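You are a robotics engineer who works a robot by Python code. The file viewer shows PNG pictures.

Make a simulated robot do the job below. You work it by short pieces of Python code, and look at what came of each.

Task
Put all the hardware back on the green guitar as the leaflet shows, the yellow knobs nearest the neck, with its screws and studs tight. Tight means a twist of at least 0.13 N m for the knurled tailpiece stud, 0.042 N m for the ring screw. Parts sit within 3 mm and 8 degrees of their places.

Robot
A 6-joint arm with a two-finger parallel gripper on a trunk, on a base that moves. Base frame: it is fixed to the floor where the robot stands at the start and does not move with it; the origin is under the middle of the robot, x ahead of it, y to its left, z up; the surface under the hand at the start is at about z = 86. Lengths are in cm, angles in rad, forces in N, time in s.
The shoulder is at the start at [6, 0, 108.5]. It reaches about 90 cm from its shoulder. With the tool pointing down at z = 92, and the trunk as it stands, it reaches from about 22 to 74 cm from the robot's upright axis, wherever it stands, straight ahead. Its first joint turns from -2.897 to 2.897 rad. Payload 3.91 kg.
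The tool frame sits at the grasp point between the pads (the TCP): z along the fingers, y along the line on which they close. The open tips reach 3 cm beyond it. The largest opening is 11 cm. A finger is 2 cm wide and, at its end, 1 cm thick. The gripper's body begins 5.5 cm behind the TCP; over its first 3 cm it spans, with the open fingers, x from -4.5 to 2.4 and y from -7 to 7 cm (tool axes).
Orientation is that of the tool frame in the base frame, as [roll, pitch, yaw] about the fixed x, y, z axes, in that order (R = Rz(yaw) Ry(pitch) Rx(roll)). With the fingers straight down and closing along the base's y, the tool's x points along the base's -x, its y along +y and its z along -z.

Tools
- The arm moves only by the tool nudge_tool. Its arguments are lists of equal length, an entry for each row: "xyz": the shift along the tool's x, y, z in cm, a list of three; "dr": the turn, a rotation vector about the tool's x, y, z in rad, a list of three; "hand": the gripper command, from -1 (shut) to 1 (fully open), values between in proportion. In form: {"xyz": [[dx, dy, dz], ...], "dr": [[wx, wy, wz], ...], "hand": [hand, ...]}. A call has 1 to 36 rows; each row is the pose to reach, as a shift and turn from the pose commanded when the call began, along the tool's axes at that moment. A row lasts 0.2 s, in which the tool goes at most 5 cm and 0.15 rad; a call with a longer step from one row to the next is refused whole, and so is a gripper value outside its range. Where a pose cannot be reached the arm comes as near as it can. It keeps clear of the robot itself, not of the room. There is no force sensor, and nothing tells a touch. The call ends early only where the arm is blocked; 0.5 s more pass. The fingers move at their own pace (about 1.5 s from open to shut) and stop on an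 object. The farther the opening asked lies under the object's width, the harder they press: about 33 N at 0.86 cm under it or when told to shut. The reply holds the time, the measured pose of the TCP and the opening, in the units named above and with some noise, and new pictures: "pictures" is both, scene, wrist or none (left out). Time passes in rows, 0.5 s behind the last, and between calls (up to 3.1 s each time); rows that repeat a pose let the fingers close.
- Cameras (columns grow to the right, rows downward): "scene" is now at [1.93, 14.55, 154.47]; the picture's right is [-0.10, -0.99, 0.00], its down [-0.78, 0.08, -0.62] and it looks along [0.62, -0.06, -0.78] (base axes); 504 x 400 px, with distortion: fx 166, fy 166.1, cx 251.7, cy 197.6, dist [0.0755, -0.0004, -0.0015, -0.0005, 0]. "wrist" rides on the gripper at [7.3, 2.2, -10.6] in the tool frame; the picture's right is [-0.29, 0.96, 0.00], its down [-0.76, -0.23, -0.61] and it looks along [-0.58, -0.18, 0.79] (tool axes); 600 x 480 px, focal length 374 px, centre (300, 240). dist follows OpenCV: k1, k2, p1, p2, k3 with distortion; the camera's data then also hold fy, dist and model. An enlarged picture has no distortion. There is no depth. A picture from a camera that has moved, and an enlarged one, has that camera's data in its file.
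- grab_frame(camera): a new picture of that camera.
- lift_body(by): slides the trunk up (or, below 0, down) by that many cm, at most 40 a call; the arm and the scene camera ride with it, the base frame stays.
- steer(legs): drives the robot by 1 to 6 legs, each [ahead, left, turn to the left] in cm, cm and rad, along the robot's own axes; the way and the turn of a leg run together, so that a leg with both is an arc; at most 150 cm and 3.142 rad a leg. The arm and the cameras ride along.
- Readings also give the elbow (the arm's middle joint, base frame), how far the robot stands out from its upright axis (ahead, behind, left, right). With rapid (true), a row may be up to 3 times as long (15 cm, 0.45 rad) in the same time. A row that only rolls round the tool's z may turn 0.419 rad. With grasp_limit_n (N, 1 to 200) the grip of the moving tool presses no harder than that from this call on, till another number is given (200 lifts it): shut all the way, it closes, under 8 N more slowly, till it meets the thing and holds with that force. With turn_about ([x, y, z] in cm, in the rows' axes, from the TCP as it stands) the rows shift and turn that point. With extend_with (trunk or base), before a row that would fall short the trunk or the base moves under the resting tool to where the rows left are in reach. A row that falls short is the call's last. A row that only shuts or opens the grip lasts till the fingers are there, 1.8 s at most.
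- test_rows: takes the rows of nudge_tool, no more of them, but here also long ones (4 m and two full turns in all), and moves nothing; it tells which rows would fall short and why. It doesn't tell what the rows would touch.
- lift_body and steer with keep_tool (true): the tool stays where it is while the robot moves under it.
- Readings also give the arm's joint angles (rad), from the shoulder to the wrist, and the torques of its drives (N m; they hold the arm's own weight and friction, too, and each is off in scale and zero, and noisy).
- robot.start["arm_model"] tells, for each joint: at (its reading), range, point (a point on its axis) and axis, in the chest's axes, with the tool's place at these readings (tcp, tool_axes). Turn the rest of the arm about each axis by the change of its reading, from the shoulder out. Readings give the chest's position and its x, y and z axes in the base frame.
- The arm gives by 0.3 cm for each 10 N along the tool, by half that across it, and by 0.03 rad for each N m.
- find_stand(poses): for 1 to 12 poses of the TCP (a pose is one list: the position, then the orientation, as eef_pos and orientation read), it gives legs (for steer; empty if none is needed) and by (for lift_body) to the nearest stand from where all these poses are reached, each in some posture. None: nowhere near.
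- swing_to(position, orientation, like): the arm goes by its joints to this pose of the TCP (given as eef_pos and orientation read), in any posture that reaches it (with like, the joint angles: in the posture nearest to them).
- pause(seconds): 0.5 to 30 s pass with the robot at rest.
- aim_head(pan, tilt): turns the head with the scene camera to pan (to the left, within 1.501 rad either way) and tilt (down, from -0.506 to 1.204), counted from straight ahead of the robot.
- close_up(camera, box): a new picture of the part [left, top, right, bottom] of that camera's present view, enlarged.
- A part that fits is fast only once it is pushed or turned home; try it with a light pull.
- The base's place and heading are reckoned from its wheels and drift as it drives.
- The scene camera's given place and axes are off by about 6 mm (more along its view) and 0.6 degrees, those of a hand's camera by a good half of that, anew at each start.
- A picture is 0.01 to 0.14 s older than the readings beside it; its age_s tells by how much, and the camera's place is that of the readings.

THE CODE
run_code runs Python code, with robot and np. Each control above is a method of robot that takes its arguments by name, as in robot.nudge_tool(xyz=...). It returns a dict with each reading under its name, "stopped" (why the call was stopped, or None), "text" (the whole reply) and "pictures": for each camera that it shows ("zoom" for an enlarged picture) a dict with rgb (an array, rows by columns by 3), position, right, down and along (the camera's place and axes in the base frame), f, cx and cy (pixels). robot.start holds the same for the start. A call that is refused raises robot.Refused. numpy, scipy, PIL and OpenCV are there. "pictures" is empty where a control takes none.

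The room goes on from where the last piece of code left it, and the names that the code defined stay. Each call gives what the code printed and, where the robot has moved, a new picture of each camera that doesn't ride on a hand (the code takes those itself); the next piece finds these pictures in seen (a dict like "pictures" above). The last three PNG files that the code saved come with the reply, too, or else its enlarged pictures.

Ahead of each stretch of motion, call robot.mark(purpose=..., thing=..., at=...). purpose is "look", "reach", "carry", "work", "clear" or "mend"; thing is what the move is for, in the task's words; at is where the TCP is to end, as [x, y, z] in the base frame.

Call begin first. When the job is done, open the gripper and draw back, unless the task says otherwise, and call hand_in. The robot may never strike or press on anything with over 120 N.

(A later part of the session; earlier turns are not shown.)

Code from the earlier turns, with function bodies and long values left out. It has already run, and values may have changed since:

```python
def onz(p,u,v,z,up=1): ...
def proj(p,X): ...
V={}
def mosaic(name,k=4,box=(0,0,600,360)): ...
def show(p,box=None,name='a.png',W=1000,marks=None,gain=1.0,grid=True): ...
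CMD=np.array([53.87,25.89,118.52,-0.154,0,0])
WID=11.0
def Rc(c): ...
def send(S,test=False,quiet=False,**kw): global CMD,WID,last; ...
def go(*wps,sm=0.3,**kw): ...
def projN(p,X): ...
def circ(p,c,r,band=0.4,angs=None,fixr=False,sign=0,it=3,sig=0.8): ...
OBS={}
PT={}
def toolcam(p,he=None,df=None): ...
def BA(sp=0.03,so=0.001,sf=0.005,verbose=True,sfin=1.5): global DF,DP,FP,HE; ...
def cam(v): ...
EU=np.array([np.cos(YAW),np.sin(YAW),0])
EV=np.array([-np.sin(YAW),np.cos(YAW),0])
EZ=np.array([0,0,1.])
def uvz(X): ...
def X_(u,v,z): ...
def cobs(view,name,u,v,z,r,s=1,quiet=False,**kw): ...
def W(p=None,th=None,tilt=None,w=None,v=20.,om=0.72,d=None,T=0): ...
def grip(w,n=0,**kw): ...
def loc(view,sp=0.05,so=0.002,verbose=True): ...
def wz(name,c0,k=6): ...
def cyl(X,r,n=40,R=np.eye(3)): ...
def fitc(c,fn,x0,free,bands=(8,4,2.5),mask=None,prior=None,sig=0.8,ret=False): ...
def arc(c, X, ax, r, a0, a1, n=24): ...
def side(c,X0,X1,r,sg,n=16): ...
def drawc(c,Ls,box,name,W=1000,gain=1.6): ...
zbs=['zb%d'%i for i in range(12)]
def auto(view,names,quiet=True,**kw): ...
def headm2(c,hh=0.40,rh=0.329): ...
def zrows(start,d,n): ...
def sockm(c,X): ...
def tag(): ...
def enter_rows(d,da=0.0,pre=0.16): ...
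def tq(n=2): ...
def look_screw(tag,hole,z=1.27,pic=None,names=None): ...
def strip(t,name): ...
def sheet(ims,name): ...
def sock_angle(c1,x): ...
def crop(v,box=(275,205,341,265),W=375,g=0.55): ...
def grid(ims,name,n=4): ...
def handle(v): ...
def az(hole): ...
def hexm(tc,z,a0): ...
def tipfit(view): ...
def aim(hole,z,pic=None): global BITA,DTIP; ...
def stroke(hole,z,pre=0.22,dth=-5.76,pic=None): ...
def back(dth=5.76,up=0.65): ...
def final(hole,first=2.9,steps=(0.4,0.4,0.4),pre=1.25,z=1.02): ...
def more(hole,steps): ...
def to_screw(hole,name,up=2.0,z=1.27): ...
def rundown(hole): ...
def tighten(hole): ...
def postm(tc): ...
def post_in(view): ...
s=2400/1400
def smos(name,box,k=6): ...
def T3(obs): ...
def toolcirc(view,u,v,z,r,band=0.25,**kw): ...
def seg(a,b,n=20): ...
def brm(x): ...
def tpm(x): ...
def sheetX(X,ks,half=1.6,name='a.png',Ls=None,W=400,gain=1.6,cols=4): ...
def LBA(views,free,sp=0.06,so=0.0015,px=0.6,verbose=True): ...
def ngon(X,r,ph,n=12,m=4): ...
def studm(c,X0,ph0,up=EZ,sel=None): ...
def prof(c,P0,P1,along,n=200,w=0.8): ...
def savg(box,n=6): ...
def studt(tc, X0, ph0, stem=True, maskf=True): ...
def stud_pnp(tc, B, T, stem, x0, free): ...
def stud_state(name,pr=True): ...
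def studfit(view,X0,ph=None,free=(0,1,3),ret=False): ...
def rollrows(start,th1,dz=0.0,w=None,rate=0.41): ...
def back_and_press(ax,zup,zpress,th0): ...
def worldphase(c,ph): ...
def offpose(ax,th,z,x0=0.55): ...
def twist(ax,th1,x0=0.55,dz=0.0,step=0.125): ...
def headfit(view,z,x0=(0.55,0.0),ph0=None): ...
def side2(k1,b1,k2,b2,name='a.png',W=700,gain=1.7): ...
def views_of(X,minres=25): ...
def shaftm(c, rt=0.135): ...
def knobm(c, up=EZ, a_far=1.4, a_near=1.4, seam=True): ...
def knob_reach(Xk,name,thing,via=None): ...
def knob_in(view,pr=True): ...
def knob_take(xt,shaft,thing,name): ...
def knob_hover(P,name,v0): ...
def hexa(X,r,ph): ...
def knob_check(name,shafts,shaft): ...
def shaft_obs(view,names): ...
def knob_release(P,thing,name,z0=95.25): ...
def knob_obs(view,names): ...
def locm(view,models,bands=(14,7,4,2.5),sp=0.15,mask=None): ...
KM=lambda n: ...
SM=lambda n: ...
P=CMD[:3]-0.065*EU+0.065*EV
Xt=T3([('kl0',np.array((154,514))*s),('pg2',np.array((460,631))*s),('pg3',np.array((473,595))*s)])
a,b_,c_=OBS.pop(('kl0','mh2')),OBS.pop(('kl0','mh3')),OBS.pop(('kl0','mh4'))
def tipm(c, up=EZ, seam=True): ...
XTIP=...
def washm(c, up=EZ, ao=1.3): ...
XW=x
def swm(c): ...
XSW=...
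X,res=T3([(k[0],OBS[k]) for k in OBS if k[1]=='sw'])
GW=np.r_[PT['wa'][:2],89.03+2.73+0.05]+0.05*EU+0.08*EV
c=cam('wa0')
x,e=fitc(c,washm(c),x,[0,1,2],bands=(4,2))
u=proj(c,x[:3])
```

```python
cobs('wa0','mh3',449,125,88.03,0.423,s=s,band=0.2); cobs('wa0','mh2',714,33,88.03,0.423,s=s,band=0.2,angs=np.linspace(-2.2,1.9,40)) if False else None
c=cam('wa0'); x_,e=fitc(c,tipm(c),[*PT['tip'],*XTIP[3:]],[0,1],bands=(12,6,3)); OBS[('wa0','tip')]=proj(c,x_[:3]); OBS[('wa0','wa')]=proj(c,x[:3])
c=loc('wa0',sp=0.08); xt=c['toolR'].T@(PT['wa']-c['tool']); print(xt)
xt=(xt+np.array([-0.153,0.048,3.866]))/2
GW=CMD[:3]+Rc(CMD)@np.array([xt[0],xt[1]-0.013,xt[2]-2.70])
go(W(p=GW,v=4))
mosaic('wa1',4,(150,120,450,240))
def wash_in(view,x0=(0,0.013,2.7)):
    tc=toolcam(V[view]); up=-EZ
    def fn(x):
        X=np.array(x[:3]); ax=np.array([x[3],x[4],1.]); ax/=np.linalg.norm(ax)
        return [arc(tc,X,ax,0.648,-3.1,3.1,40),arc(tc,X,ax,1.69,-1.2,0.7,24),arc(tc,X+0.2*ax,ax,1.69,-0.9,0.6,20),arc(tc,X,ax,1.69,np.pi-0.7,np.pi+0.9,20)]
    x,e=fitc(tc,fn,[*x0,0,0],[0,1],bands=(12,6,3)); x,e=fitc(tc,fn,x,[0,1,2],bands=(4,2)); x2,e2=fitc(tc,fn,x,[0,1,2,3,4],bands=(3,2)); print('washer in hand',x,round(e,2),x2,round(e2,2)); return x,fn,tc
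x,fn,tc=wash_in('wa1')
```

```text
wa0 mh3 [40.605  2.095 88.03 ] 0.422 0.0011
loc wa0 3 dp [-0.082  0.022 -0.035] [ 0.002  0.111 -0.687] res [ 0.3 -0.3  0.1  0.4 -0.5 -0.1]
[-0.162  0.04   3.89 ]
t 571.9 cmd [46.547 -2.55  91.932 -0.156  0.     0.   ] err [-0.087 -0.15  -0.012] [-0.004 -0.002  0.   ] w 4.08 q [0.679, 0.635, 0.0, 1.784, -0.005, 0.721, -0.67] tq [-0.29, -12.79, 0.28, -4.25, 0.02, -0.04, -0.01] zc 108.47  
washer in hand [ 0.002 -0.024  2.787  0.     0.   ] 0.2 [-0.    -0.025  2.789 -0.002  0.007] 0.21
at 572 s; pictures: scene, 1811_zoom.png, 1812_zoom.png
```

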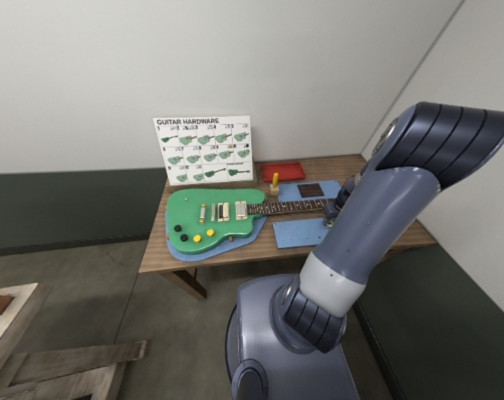

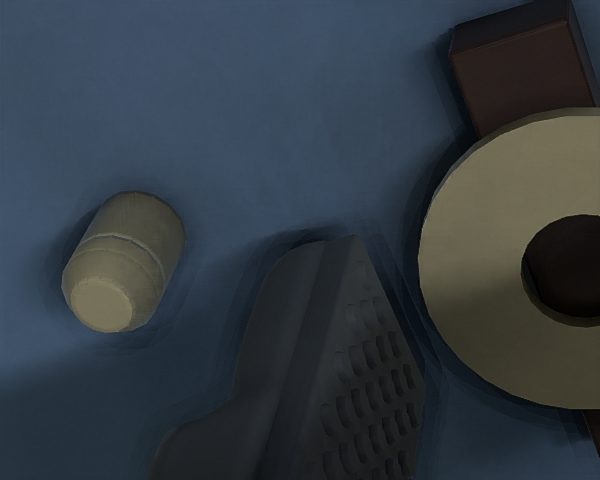

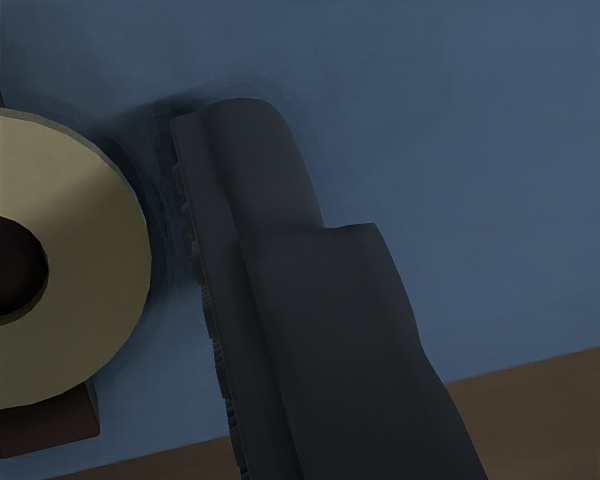

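```python
GW=CMD[:3]-0.12*EZ-0.02*EV
send([np.r_[GW,CMD[3:],WID]])
grip(0.0,1,grasp_limit_n=15)
PW=np.r_[PT['sw'][:2],96.9]+0.06*EU+0.11*EV
robot.mark(purpose='carry',thing='switch washer',at=list(np.r_[PW[:2],94.7]))
go(W(p=GW+2.0*EZ,v=6))
mosaic('wa2',4,(150,120,450,240)); x,fn,tc=wash_in('wa2'); drawc(tc,fn(x),(360,60,820,460),'b.png',W=800,gain=1.3)
```

```text
t 572.4 cmd [46.544 -2.57  91.812 -0.156  0.     0.   ] err [-0.064 -0.15   0.068] [-0.004 -0.001  0.002] w 4.08 q [0.679, 0.637, 0.0, 1.782, -0.005, 0.721, -0.67] tq [-0.98, -13.06, 0.45, -4.92, 0.01, 0.02, 0.06] zc 108.47  
t 573.3 cmd [46.544 -2.57  91.812 -0.156  0.     0.   ] err [-0.084 -0.03  -0.132] [-0.004 -0.001  0.002] w 3.33 q [0.679, 0.639, 0.0, 1.782, -0.005, 0.721, -0.672] tq [-0.29, -13.22, 0.26, -3.94, -0.07, 0.03, 0.02] zc 108.48  
t 574.5 cmd [46.544 -2.57  93.812 -0.156  0.     0.   ] err [-0.184 -0.11  -0.002] [-0.004 -0.001  0.002] w 3.33 q [0.681, 0.59, 0.0, 1.773, -0.005, 0.777, -0.672] tq [-0.25, -12.77, 0.38, -4.73, 0.04, 0.06, -0.03] zc 108.47  
washer in hand [-0.017  0.018  2.701  0.     0.   ] 0.22 [-0.019  0.02   2.706 -0.001  0.007] 0.18
at 575 s; pictures: scene, b.png
```

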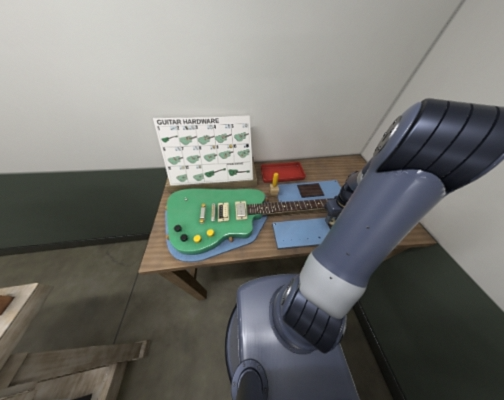

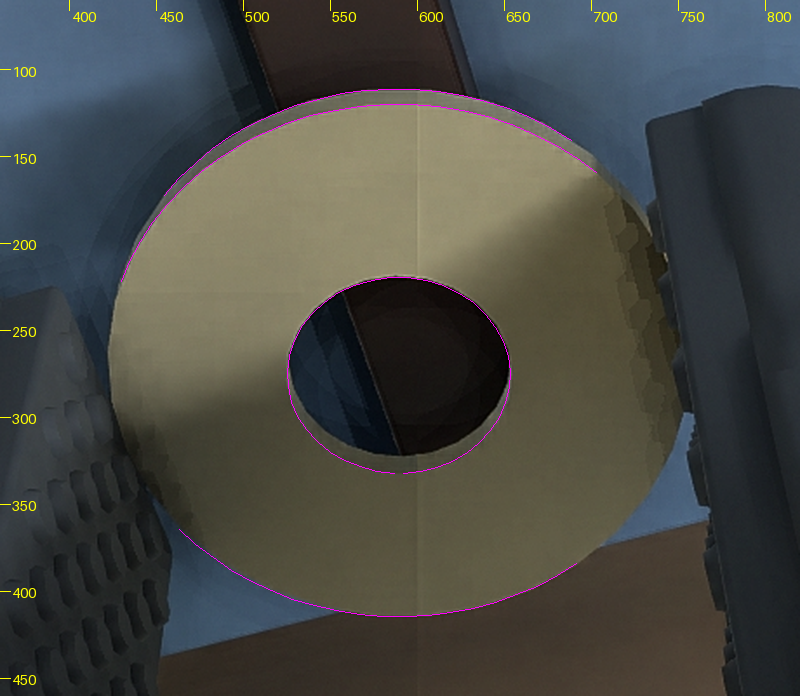

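```python
PW=np.r_[PT['sw'][:2],95.5]+0.07*EU+0.11*EV
go(W(p=X_(47,8,97.6),v=18),W(p=PW+3.2*EZ-2*EV-0.5*EU,v=22),W(p=PW+2.2*EZ,v=12),W(p=PW+1.35*EZ,v=5))
mosaic('wa3',4,(0,0,600,360)); print(auto('wa3',zbs))
x,fn,tc=wash_in('wa3')
show(V['wa3'],None,'a.png',1400,gain=1.3)
c=cam('wa3'); drawc(c,swm(c)([*PT['sw'],*XSW[3:]])+[cyl(PT['sw'],0.1)],(1080,600,1300,840),'b.png',W=800,gain=1.3)
```

```text
t 579.5 cmd [74.19  58.086 96.85  -0.156  0.     0.   ] err [-0.11  -0.136  0.05 ] [-0.004 -0.001  0.004] w 3.33 q [-0.681, 1.075, 0.0, 0.74, -0.002, 1.33, 0.684] tq [-0.48, -21.16, 0.07, -7.62, 0.04, 0.06, 0.0] zc 108.42  
0
washer in hand [-0.026  0.02   2.708  0.     0.   ] 0.2 [-0.019  0.023  2.693  0.001  0.007] 0.19
at 580 s; pictures: scene, a.png, b.png
```

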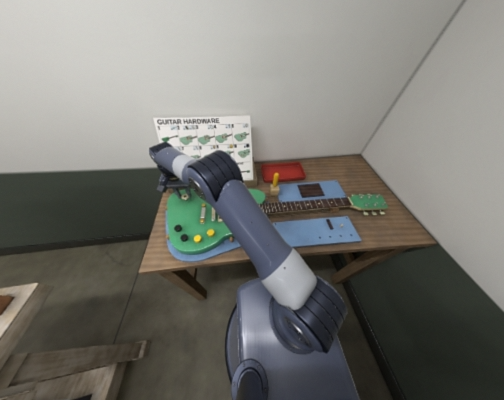

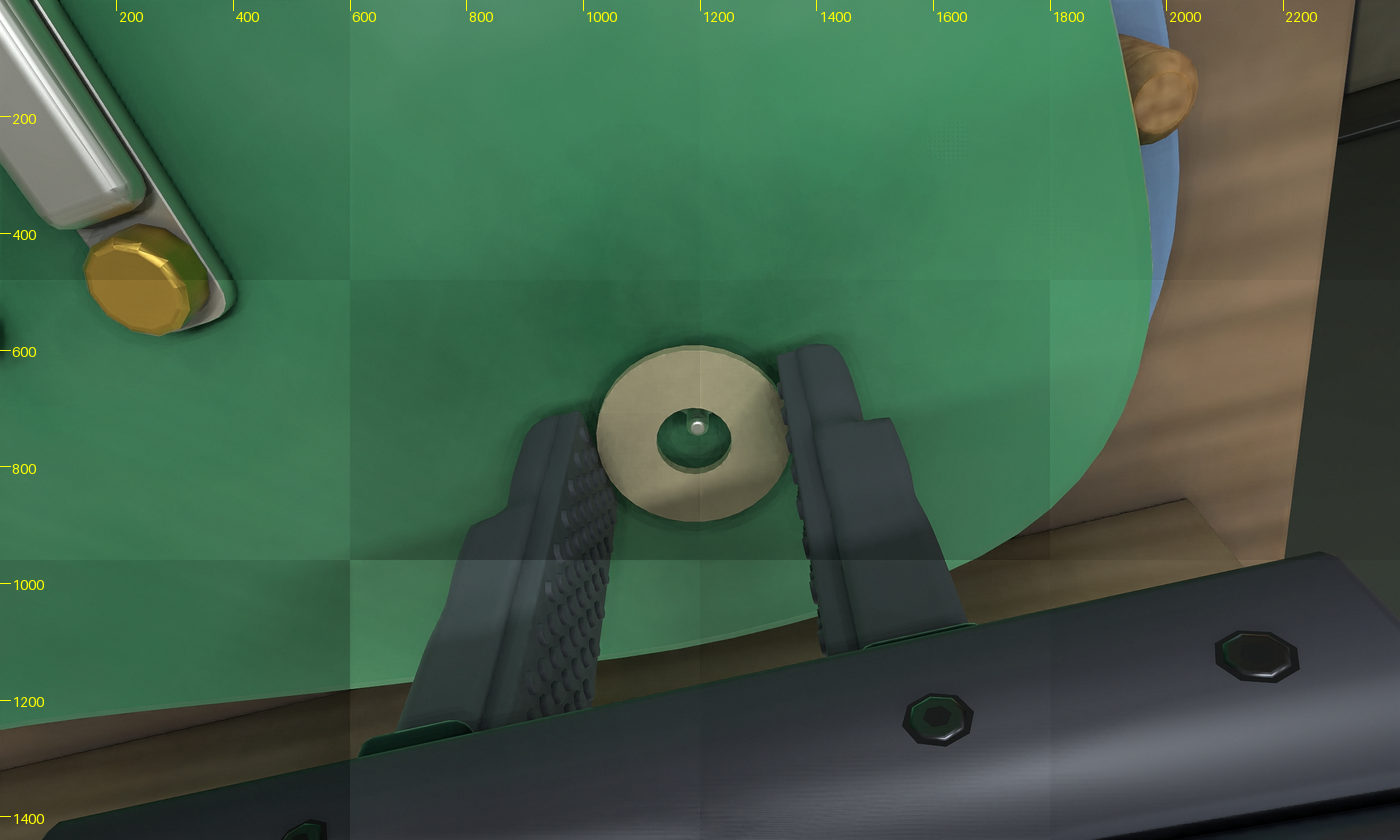

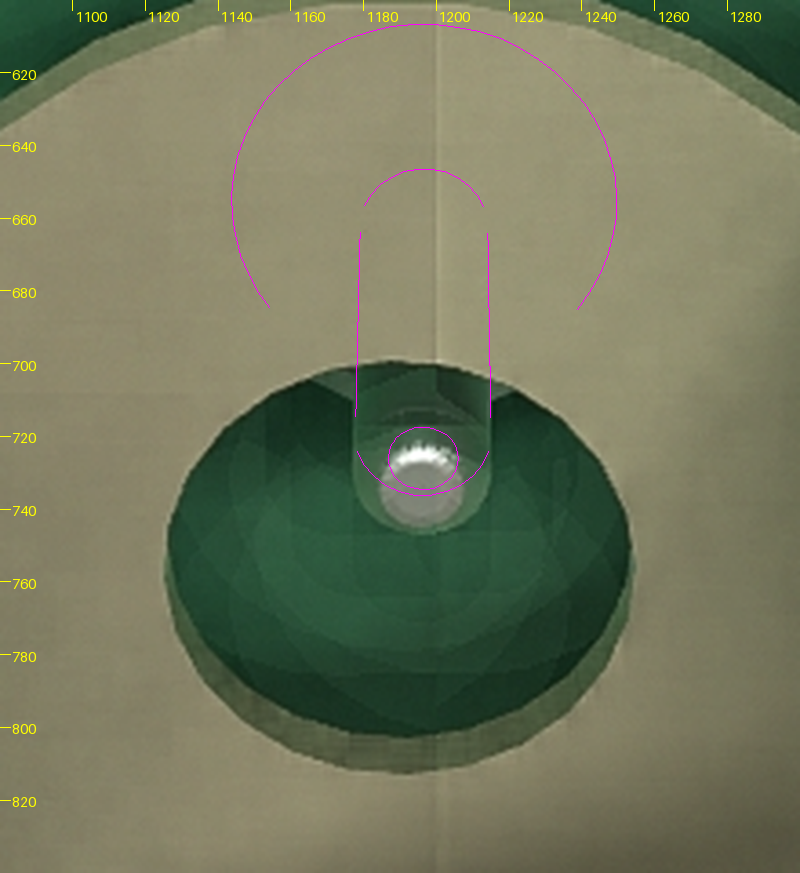

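```python
PT['st1']=np.r_[PT['bu1'][:2],92.95]
x,e=studfit('st8',PT['st1'],free=(0,1,3)); print(uvz(x[:3]),x[3],e); PT['st1']=x[:3].copy(); PH1=x[3]
x,e=studfit('wa3',PT['st1'],ph=PH1,free=(0,1)); print(uvz(x[:3]),e)
c=cam('wa3'); OBS[('wa3','st1')]=proj(c,x[:3])
# refine the switch from st8, pc1, sh0 and this view
Xs,r,e=circ(c,onz(c,1196,734,93.54),0.11,band=0.3); print(uvz(Xs),r,e); OBS[('wa3','sw')]=proj(c,Xs)
LBA(['wa3','st8','sh0'],['sw'])
c=cam('wa3'); print('tool',uvz(c['tool']),uvz(CMD[:3]),'switch in tool',c['toolR'].T@(PT['sw']-c['tool']))
Wc=c['tool']+c['toolR']@np.array([-0.022,0.02,2.9]); print('washer bottom centre',uvz(Wc),uvz(PT['sw']))
```

```text
[59.298 60.408 92.95 ] 0.16340389643681125 0.7245075495384755
[59.339 60.331 92.95 ] 0.6590839373756299
[64.286 68.765 93.54 ] 0.1222648829612759 0.002603224278731647
sw [64.198 68.8   93.567] sd [0.016 0.015 0.027]
rms 0.27 [] {'wa3': array([-0.027,  0.022, -0.082]), 'st8': array([ 0.016, -0.02 , -0.061]), 'sh0': array([ 0.073, -0.057,  0.093])}
tool [64.166 68.729 96.752] [64.264 68.908 96.85 ] switch in tool [-0.037  0.082  3.185]
washer bottom centre [64.183 68.739 93.852] [64.198 68.8   93.567]
at 580 s; pictures: none, as the robot has not moved
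```

```python
PW=CMD[:3]+0.015*EU+0.06*EV
go(W(p=PW-1.62*EZ,v=3))
mosaic('wa4',4,(0,0,600,360)); c=cam('wa4')
x,e=studfit('wa4',PT['st1'],ph=PH1,free=(0,1)); OBS[('wa4','st1')]=proj(c,x[:3]); print(e)
show(V['wa4'],(1080,640,1300,880),'b.png',800,gain=1.3,marks={0:projN(c,cyl(PT['sw'],0.12))})
```

```text
t 580.9 cmd [74.214 58.143 95.23  -0.156  0.     0.   ] err [-0.054 -0.073 -0.14 ] [-0.004 -0.001  0.004] w 3.33 q [-0.681, 1.098, 0.0, 0.749, -0.002, 1.299, 0.686] tq [-0.79, -21.06, 0.26, -7.36, 0.05, -0.04, 0.03] zc 108.42  
0.28721081639562906
at 581 s; pictures: scene, b.png
```

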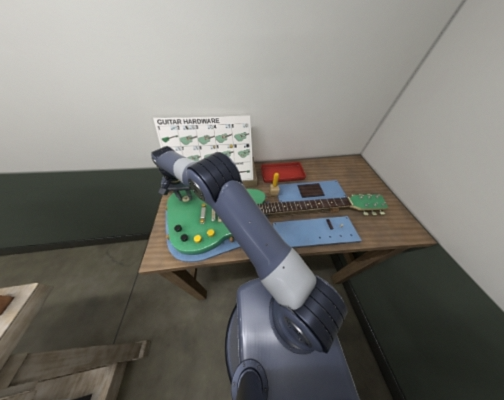

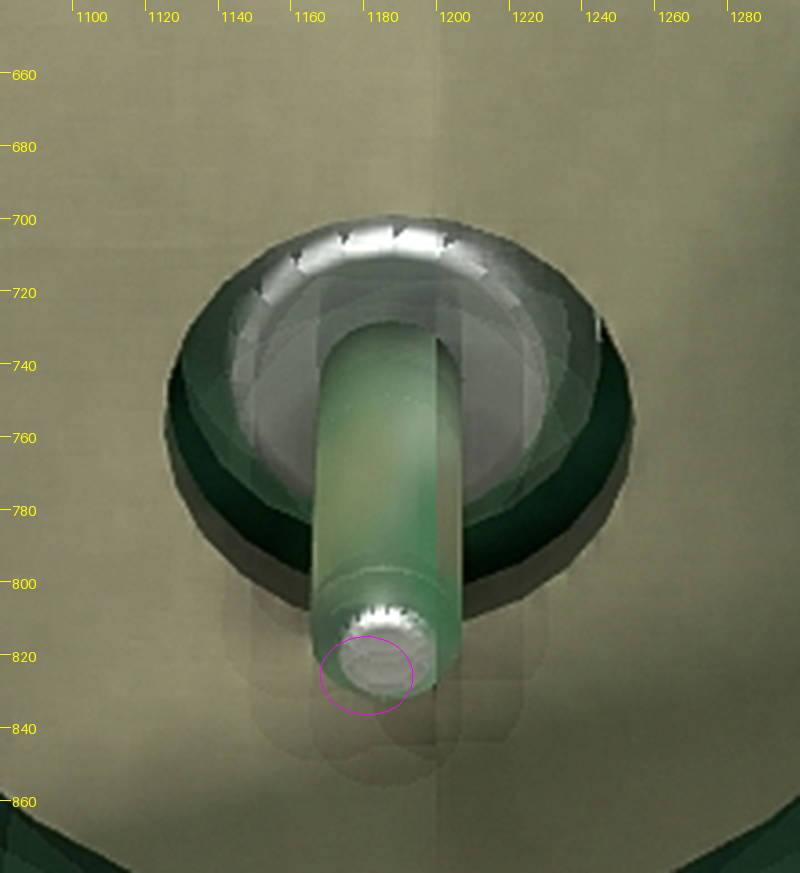

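```python
Xs,r,e=circ(c,onz(c,1186,820,93.567),0.122,band=0.3); OBS[('wa4','sw')]=proj(c,Xs); c=loc('wa4',sp=0.08)
Wc=c['tool']+c['toolR']@np.array([-0.022,0.02,2.9]); print('washer bottom centre',uvz(Wc),uvz(PT['sw']),'tool',uvz(c['tool']))
d=PT['sw']-Wc; d[2]=0; d*=0.7
dz=(91.55+3.04)-c['tool'][2]
print(d,dz)
PW=CMD[:3]+d
go(W(p=PW+dz*EZ,v=1.5))
mosaic('wa5',4,(0,0,600,360)); x,fn,tc=wash_in('wa5')
show(V['wa5'],(980,560,1400,920),'b.png',900,gain=1.3)
```

```text
loc wa4 2 dp [ 0.005 -0.064  0.057] [-0.003 -0.015 -0.396] res [-0.  -0.  -0.   0.1]
washer bottom centre [64.21  68.816 92.165] [64.198 68.8   93.567] tool [64.197 68.81  95.065]
[-0.01 -0.01  0.  ] -0.4752421037329384
t 582.0 cmd [74.204 58.133 94.755 -0.156  0.     0.   ] err [-0.024  0.007 -0.105] [-0.004 -0.001  0.002] w 3.33 q [-0.682, 1.101, 0.0, 0.754, -0.002, 1.29, 0.686] tq [-0.7, -21.17, 0.34, -7.34, 0.04, -0.07, 0.04] zc 108.42  
washer in hand [-0.028  0.018  2.713  0.     0.   ] 0.23 [-0.027  0.019  2.71  -0.002  0.007] 0.21
at 582 s; pictures: scene, b.png
```

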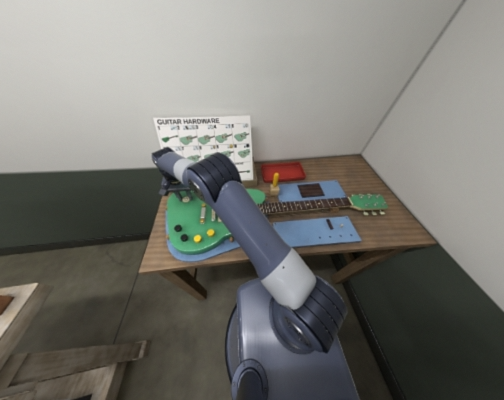

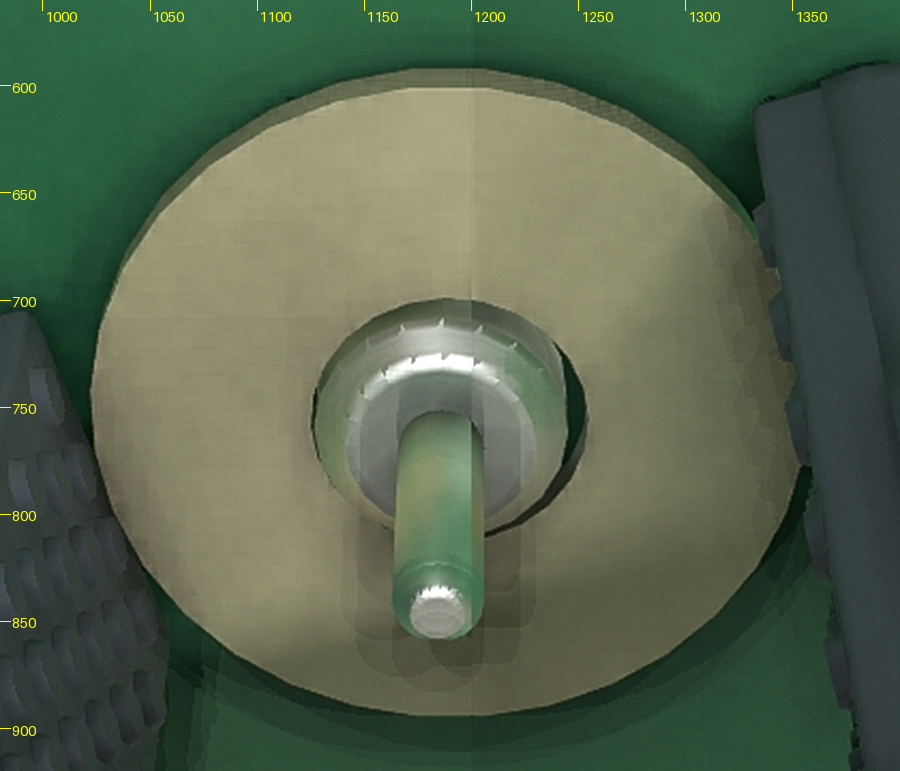

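```python
robot.mark(purpose='clear',thing='switch washer',at=list(np.r_[PW[:2],98.2]))
send([np.r_[CMD,4.1]]*2)
go(W(p=np.r_[PW[:2],98.2],v=10))
mosaic('wa6',4,(0,0,600,360)); c=cam('wa6')
u=proj(c,PT['sw']); show(c,(u[0]-220,u[1]-260,u[0]+220,u[1]+140),'c.png',800,gain=1.3)
GP=np.r_[PT['tip'][:2],89.6+1.87+0.08]+(0.45+0.12)*EU+0.1*EV
robot.mark(purpose='reach',thing='switch tip',at=list(GP))
go(W(p=X_(49,14,98.0),w=2.0,v=22),W(p=GP+5.0*EZ,v=22),W(p=GP+2.0*EZ,v=10))
mosaic('ti0',4,(0,0,600,360)); c=cam('ti0')
show(V['ti0'],None,'a.png',1400,gain=1.3)
x,e=fitc(c,tipm(c),[*PT['tip'],*XTIP[3:]],[0,1],bands=(14,7,3)); print(uvz(x[:3]),e,'in tool',c['toolR'].T@(x[:3]-c['tool'])); OBS[('ti0','tip')]=proj(c,x[:3])
u=proj(c,x[:3]); drawc(c,tipm(c)(x),(u[0]-120,u[1]-160,u[0]+120,u[1]+80),'b.png',W=700,gain=1.4)
```

```text
t 582.8 cmd [74.204 58.133 94.755 -0.156  0.     0.   ] err [-0.014 -0.173 -0.015] [-0.004 -0.003  0.005] w 4.12 q [-0.681, 1.105, 0.0, 0.749, -0.002, 1.293, 0.686] tq [-0.61, -21.31, 0.37, -7.46, 0.0, 0.0, 0.05] zc 108.42  
t 583.9 cmd [74.204 58.133 98.2   -0.156  0.     0.   ] err [-0.014  0.107 -0.02 ] [-0.004 -0.003  0.005] w 4.12 q [-0.682, 1.063, 0.0, 0.719, -0.002, 1.363, 0.686] tq [-0.71, -20.55, 0.32, -7.99, 0.04, 0.12, 0.0] zc 108.42  
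t 588.4 cmd [44.895 -6.915 93.55  -0.156  0.     0.   ] err [-0.055 -0.195  0.   ] [ 0.001 -0.003  0.   ] w 1.98 q [0.784, 0.644, 0.0, 1.688, -0.002, 0.808, -0.78] tq [-1.14, -14.19, 0.39, -4.9, -0.06, -0.02, 0.04] zc 108.56  
[44.901  0.03  89.588] 0.3602943967662518 in tool [0.42  0.186 3.899]
at 588 s; pictures: scene, c.png, a.png, b.png
```

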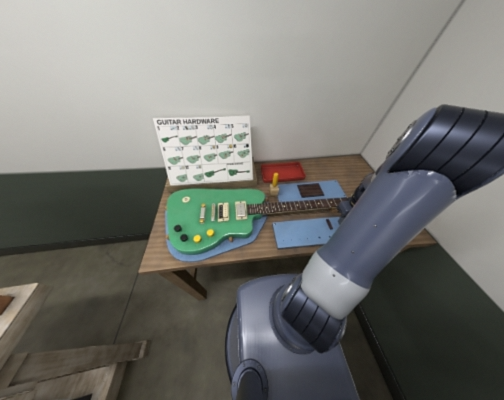

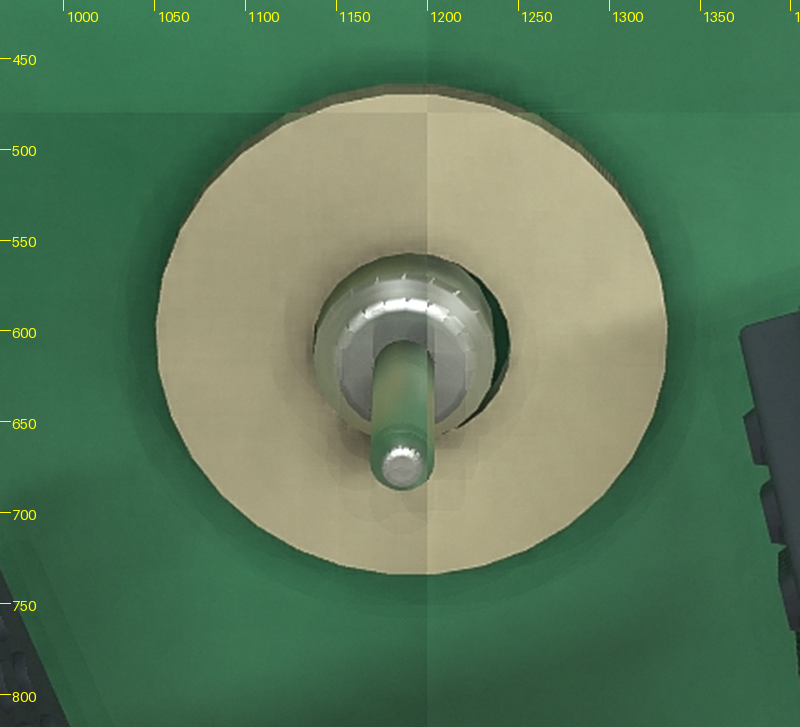

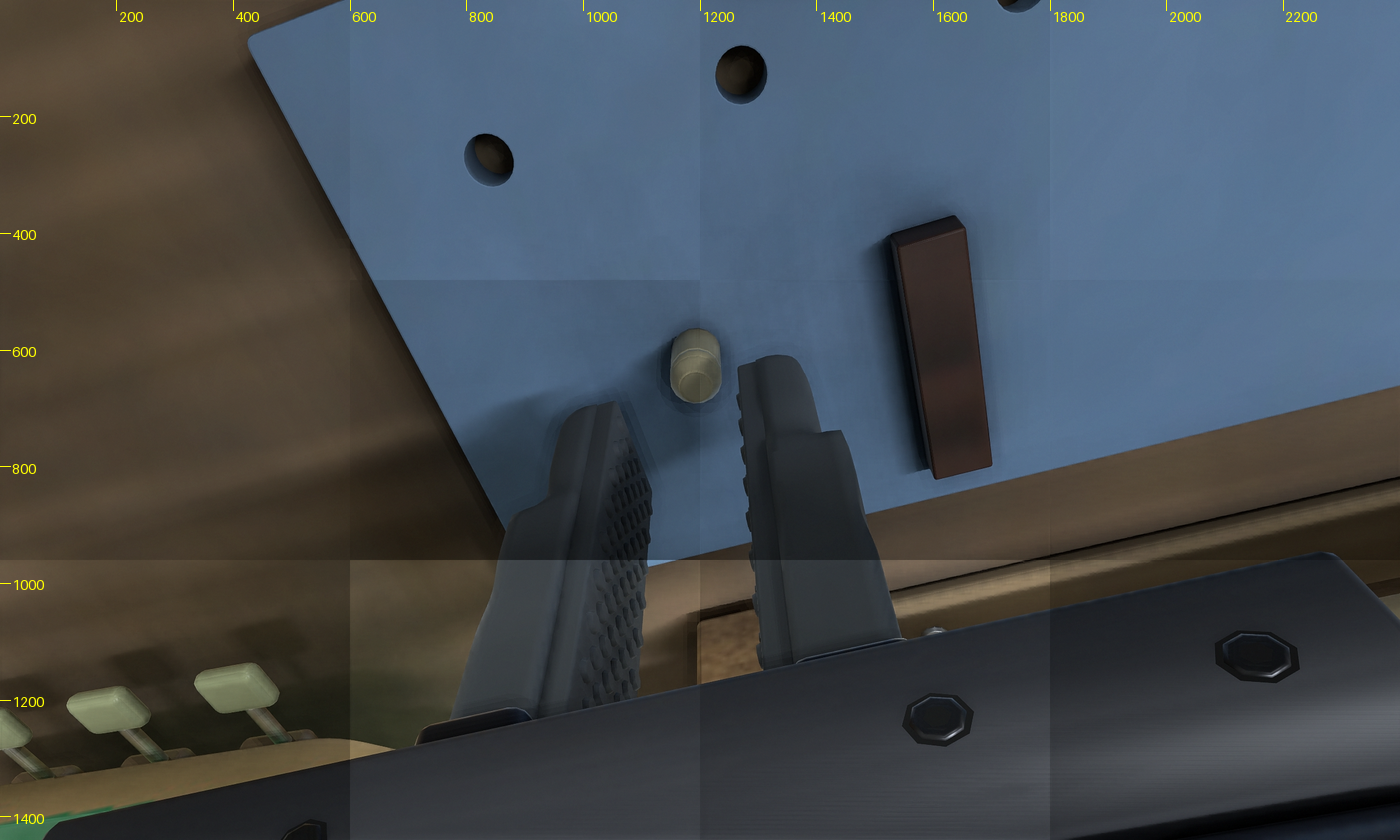

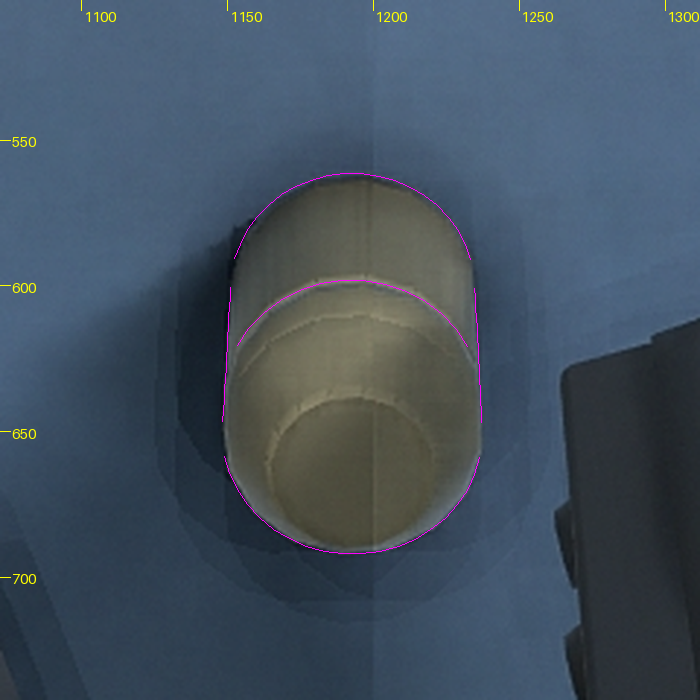

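```python
GP=CMD[:3]+Rc(CMD)@np.array([0.0,0.17,2.08])
go(W(p=GP+1.0*EZ,v=5),W(p=GP,v=4))
mosaic('ti1',4,(150,120,450,240))
def tip_in(view,x0=(0.42,0.013,1.82),full=False):
    tc=toolcam(V[view])
    def fn(x):
        X=np.array(x[:3]); ax=np.array([x[3],x[4],1.]); ax/=np.linalg.norm(ax); B=X+1.54*ax; S_=X+0.25*ax; r=0.477
        L=[side(tc,B-0.1*ax,S_+0.05*ax,r,-1,14),arc(tc,B,ax,r,-1.3,0.9,20),arc(tc,X+0.55*ax,ax,r,-1.1,0.7,14),arc(tc,X-0.02*ax,ax,0.295,-2.4,0.6,20),arc(tc,S_,ax,r,np.pi-0.1,np.pi+1.3,14)]
        if full: L.append(side(tc,B-0.1*ax,S_+0.05*ax,r,1,14))
        return L
    x,e=fitc(tc,fn,[*x0,0,0],[0,1],bands=(10,5,3)); x2,e2=fitc(tc,fn,x,[0,1,3,4],bands=(3,2)); print('tip in hand',x,round(e,2),x2,round(e2,2)); return x,x2,fn,tc
x,x2,fn,tc=tip_in('ti1',full=True)
drawc(tc,fn(x2),(470,100,710,360),'a.png',W=700,gain=1.5)
```

```text
t 590.3 cmd [44.921 -6.747 91.47  -0.156  0.     0.   ] err [-0.051  0.157 -0.08 ] [ 0.001 -0.002  0.002] w 1.98 q [0.777, 0.684, 0.0, 1.709, -0.002, 0.749, -0.773] tq [-0.58, -14.42, 0.22, -4.75, -0.01, 0.0, 0.03] zc 108.56  
tip in hand [ 0.33  -0.112  1.82   0.     0.   ] 1.25 [ 0.306 -0.154  1.82   0.019  0.029] 0.74
at 590 s; pictures: scene, a.png
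```

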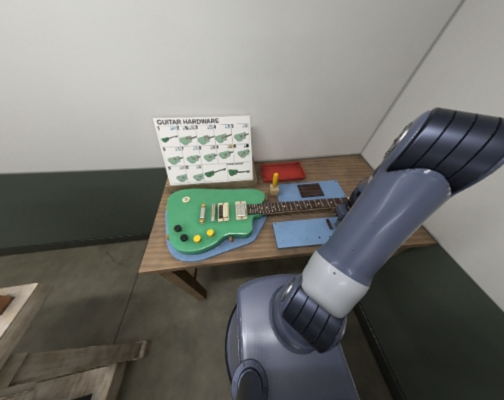

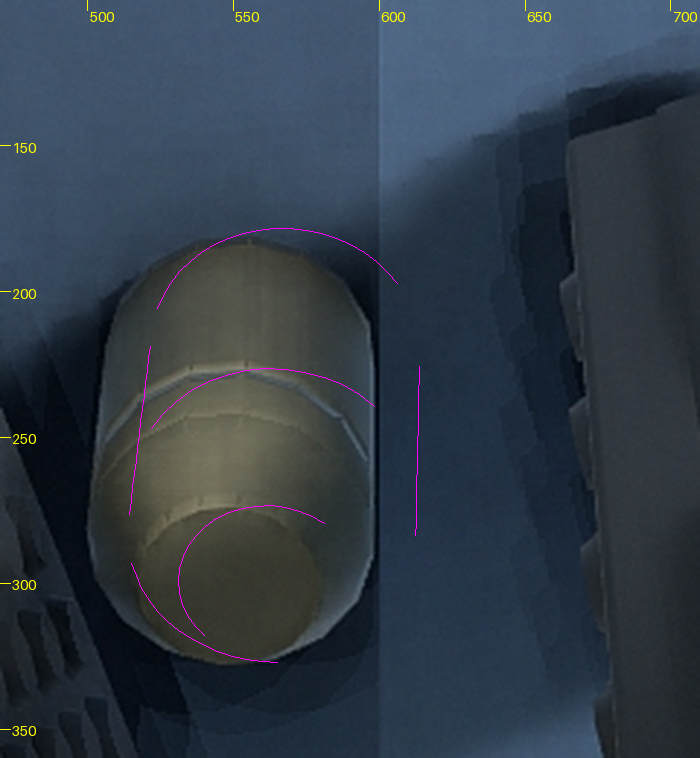

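```python
x,x2,fn,tc=tip_in('ti1',x0=(0.35,-0.28,1.82),full=True)
GP=CMD[:3]+Rc(CMD)@np.array([0,0.7*(x[1]-0.013),0])
send([np.r_[GP,CMD[3:],WID]])
wz('ti1b',(290,185),k=5); x,x2,fn,tc=tip_in('ti1b',x0=(0.35,-0.06,1.82),full=True)
drawc(tc,fn(x),(150,60,450,400),'a.png',W=600,gain=1.5)
```

```text
tip in hand [ 0.345 -0.279  1.82   0.     0.   ] 0.32 [ 0.336 -0.284  1.82   0.012  0.006] 0.32
t 590.8 cmd [44.89  -6.949 91.47  -0.156  0.     0.   ] err [-0.21  -0.021  0.06 ] [-0.001 -0.003  0.   ] w 1.98 q [0.78, 0.686, 0.0, 1.702, -0.002, 0.752, -0.777] tq [-0.46, -13.65, 0.27, -4.91, 0.07, 0.09, -0.02] zc 108.56  
tip in hand [ 0.393 -0.022  1.82   0.     0.   ] 0.45 [ 0.389 -0.025  1.82   0.004  0.004] 0.28
at 591 s; pictures: scene, a.png
```

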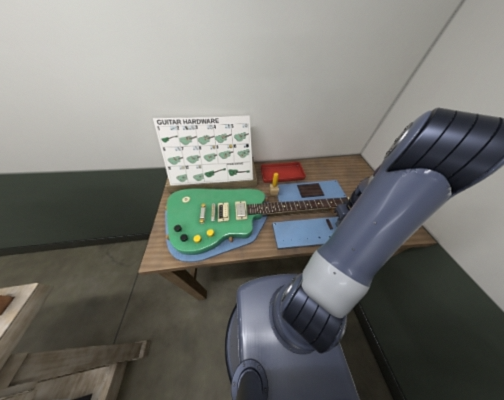

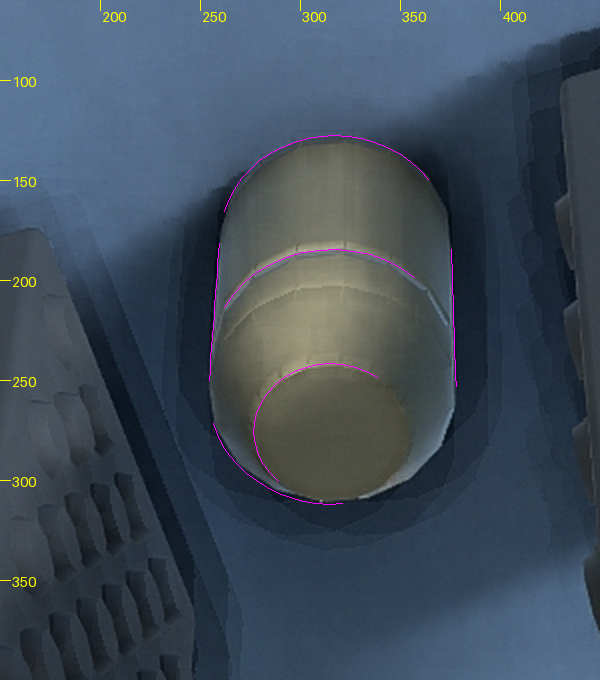

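```python
grip(0.0,1,grasp_limit_n=25)
PP=np.r_[PT['sw'][:2],93.567+0.35+3.36+0.12]+(0.39+0.08)*EU+0.13*EV
robot.mark(purpose='carry',thing='switch tip',at=list(PP-1.4*EZ))
go(W(p=GP+2.0*EZ,v=6))
wz('ti2',(290,185),k=5); x,x2,fn,tc=tip_in('ti2',x0=(0.39,0.013,1.82))
drawc(tc,fn(x2),(150,60,450,400),'a.png',W=700,gain=1.5)
```

```text
t 592.0 cmd [44.89  -6.949 91.47  -0.156  0.     0.   ] err [-0.07  -0.021 -0.09 ] [-0.003  0.001  0.003] w 0.87 q [0.78, 0.688, 0.0, 1.7, -0.003, 0.756, -0.775] tq [-0.06, -13.9, 0.24, -4.48, 0.05, 0.09, 0.0] zc 108.56  
t 593.1 cmd [44.89  -6.949 93.47  -0.156  0.     0.   ] err [-0.16   0.089  0.03 ] [-0.003 -0.     0.001] w 0.87 q [0.78, 0.641, 0.0, 1.693, -0.003, 0.808, -0.775] tq [-0.77, -13.37, 0.36, -5.31, 0.02, 0.08, 0.08] zc 108.56  
tip in hand [0.395 0.01  1.82  0.    0.   ] 0.79 [0.393 0.015 1.82  0.009 0.008] 0.37
at 593 s; pictures: scene, a.png
```

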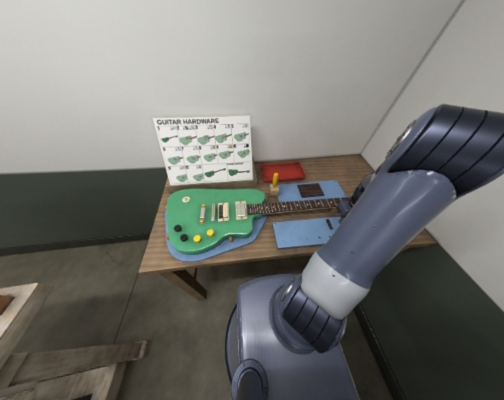

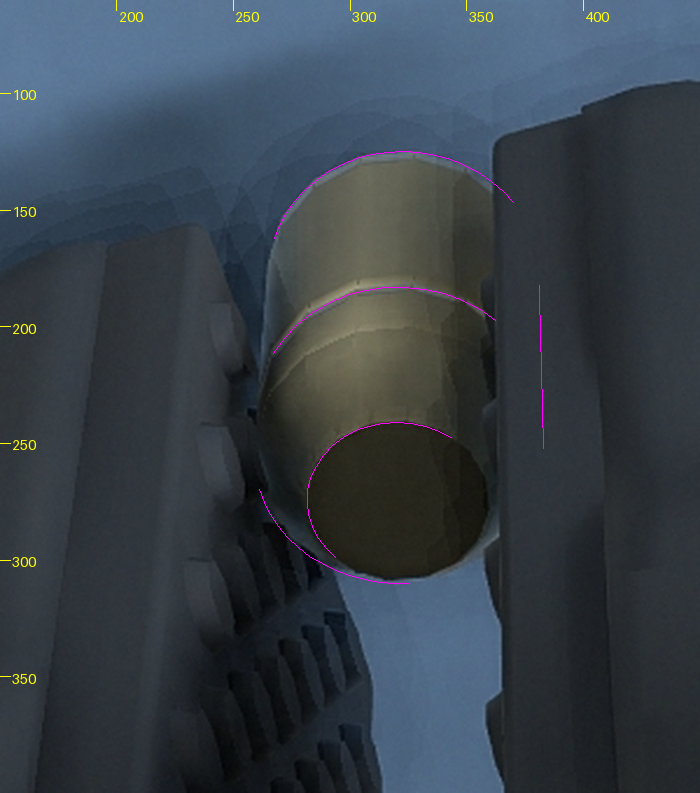

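```python
go(W(p=X_(46.5,4,97.8),v=18),W(p=PP+1.6*EZ-2*EV-0.5*EU,v=22),W(p=PP+0.9*EZ,v=12),W(p=PP,v=5))
mosaic('ti3',4,(0,0,600,360)); c=cam('ti3')
show(V['ti3'],(980,430,1400,850),'a.png',1000,gain=1.3)
# washer centre and switch from the view taken after setting the washer down
c6=cam('wa6'); x,e=studfit('wa6',PT['st1'],ph=PH1,free=(0,1)); OBS[('wa6','st1')]=proj(c6,x[:3])
xs,e=fitc(c6,swm(c6),[*PT['sw'],*XSW[3:]],[0,1],bands=(12,6,3)); OBS[('wa6','sw')]=proj(c6,xs[:3]); print(e); c6=loc('wa6',sp=0.08)
wout=lambda c,X,a0=-3.1,a1=3.1:[arc(c,np.array(X),EZ,1.69,a0,a1,60)]
xw,e=fitc(c6,lambda x:wout(c6,x[:3]),[*PT['sw'][:2],91.75],[0,1],bands=(8,4,2)); print('washer',uvz(xw),e); 
xw2,e=fitc(c6,lambda x:wout(c6,x[:3]),xw,[0,1,2],bands=(3,2)); print('washer free z',uvz(xw2),e); PT['wa_on']=xw.copy()
drawc(c6,wout(c6,xw)+swm(c6)([*PT['sw'],*XSW[3:]]),(1020,440,1360,760),'b.png',W=800,gain=1.2)
```

```text
t 598.3 cmd [74.592 58.045 97.397 -0.156  0.     0.   ] err [-0.012 -0.075 -0.077] [-0.003 -0.     0.003] w 0.87 q [-0.677, 1.079, 0.0, 0.716, 0.002, 1.349, 0.679] tq [-0.39, -21.06, 0.13, -7.27, 0.02, 0.08, -0.01] zc 108.42  
0.32380009210885063
loc wa6 2 dp [ 0.026 -0.024 -0.053] [ 0.029 -0.19   0.491] res [ 0.1  0.1 -0.1 -0.1]
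washer [64.213 68.845 91.75 ] 0.7467607285476393
washer free z [64.174 68.857 91.847] 0.23804020763817418
at 598 s; pictures: scene, a.png, b.png
```

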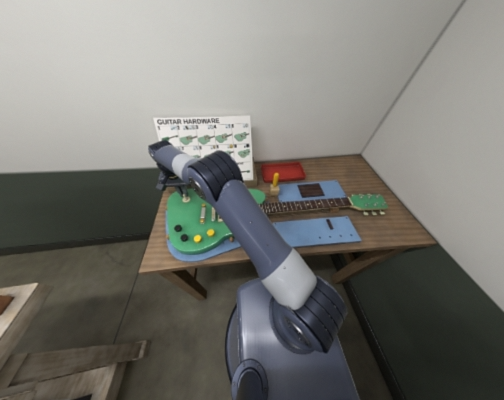

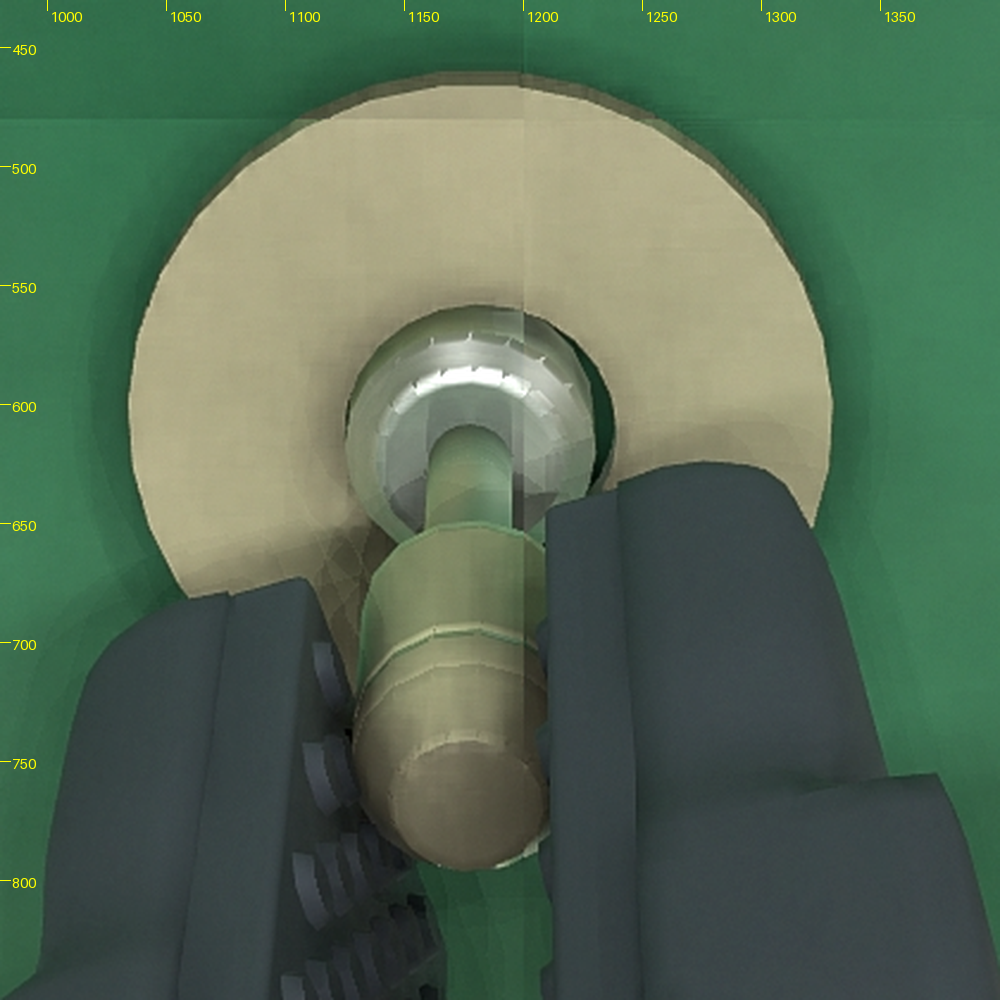

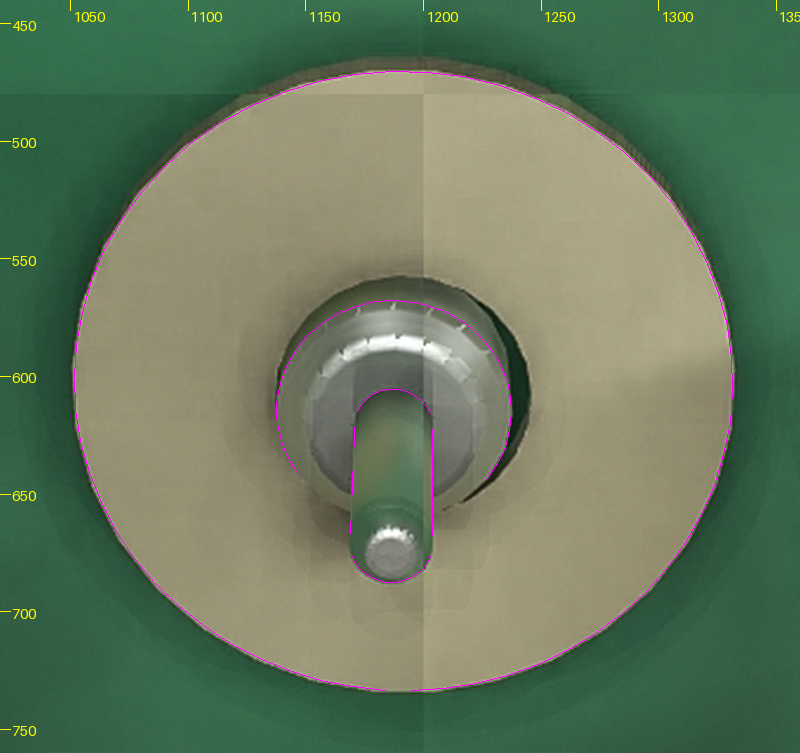

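```python
wout=lambda c,X,a0=-3.1,a1=3.1:[arc(c,np.array(X),EZ,1.70,a0,a1,60)]
xw,e=fitc(c6,lambda x:wout(c6,x[:3]),[*PT['sw'][:2],91.75],[0,1],bands=(8,4,2)); print('washer',uvz(xw),e); PT['wa_on']=xw.copy()
xs,e=studfit('wa6',PT['st1'],ph=PH1,free=(0,1)); print(uvz(xs[:3]),e)
def SWlow(c):
    X=PT['sw']; B=X-XSW[4]*EZ
    return [side(c,B+0.05*EZ,B+0.6*EZ,0.2,1,10),side(c,B+0.05*EZ,B+0.6*EZ,0.2,-1,10),arc(c,B,EZ,0.2,-1.2,1.2,12),arc(c,X-XSW[6]*EZ,EZ,0.6,-1.8,1.8,30)]
c=locm('ti3',[lambda c:wout(c,PT['wa_on'],-1.7,1.6),SWlow,lambda c:studm(c,xs[:3],PH1)(xs)],bands=(12,6,3,2))
x,x2,fn,tc=tip_in('ti3',x0=(0.39,0.013,1.82))
Tb=c['tool']+c['toolR']@np.array([0.405,0.02,3.36]); print('tip bottom',uvz(Tb),uvz(PT['sw']),'tool',uvz(c['tool']),uvz(CMD[:3]))
drawc(c,wout(c,PT['wa_on'],-1.7,1.6)+SWlow(c)+[c['tool']+L@c['toolR'].T for L in fn(x2)],(1020,440,1360,810),'b.png',W=800,gain=1.2)
```

```text
washer [64.215 68.844 91.75 ] 0.19656889456995208
[59.302 60.408 92.95 ] 0.4874708955831832
locm ti3 [0.008 0.069 0.085 0.002] 0.23
tip in hand [0.394 0.021 1.82  0.    0.   ] 0.54 [0.39  0.006 1.82  0.007 0.015] 0.27
tip bottom [64.095 68.854 93.933] [64.198 68.8   93.567] tool [64.503 68.841 97.293] [64.668 68.93  97.397]
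at 598 s; pictures: b.png
```

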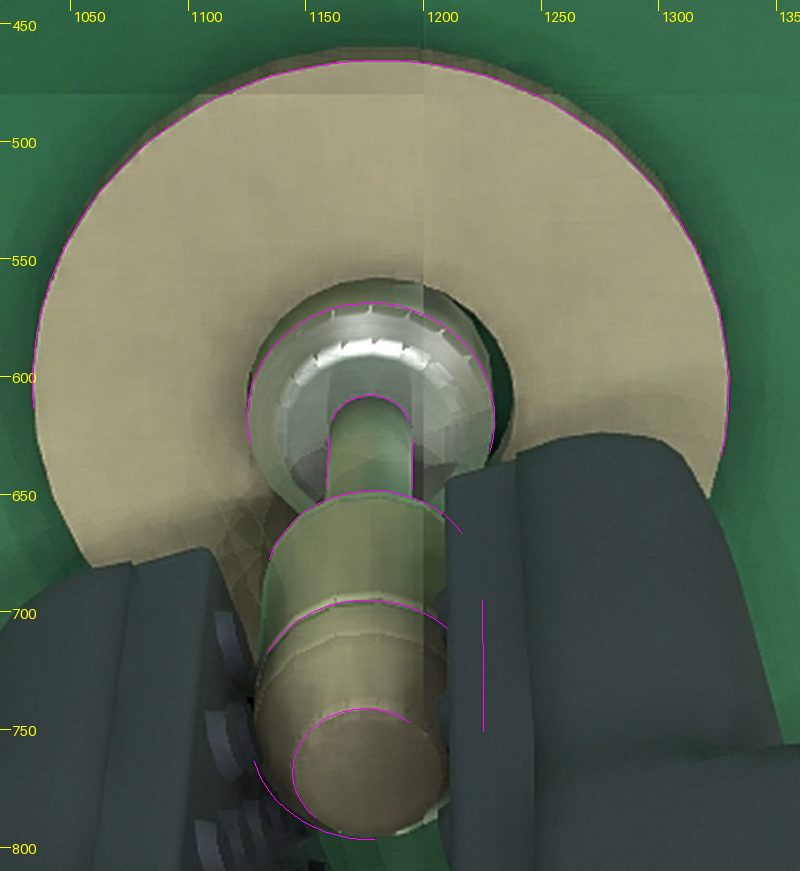

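```python
PP=CMD[:3]+0.09*EU-0.05*EV-0.17*EZ
go(W(p=PP,v=1.5))
def SWlow2(c,h=0.4):
    X=PT['sw']; B=X-XSW[4]*EZ
    return [side(c,B+0.05*EZ,B+h*EZ,0.2,1,8),side(c,B+0.05*EZ,B+h*EZ,0.2,-1,8),arc(c,B,EZ,0.2,-1.2,1.2,12),arc(c,X-XSW[6]*EZ,EZ,0.6,-1.6,1.6,30)]
mosaic('ti4',4,(0,0,600,360))
c=locm('ti4',[lambda c:wout(c,PT['wa_on'],-1.7,1.5),SWlow2,lambda c:studm(c,xs[:3],PH1)(xs)],bands=(12,6,3,2))
Tb=c['tool']+c['toolR']@np.array([0.405,0.02,3.36]); print('tip bottom',uvz(Tb),uvz(PT['sw']),'tool',uvz(c['tool']),uvz(CMD[:3]))
drawc(c,wout(c,PT['wa_on'],-1.7,1.6)+SWlow2(c)+[c['tool']+L@c['toolR'].T for L in fn(x2)],(1020,440,1360,810),'b.png',W=700,gain=1.2)
```

```text
t 599.1 cmd [74.673 57.982 97.227 -0.156  0.     0.   ] err [-0.193 -0.022 -0.047] [-0.003 -0.     0.003] w 0.87 q [-0.675, 1.08, 0.0, 0.719, 0.002, 1.344, 0.677] tq [-0.26, -21.58, 0.39, -7.57, 0.03, -0.04, 0.0] zc 108.42  
locm ti4 [-0.117 -0.032  0.014  0.005] 0.31
tip bottom [64.155 68.736 93.714] [64.198 68.8   93.567] tool [64.571 68.717 97.072] [64.758 68.88  97.227]
at 599 s; pictures: scene, b.png
```

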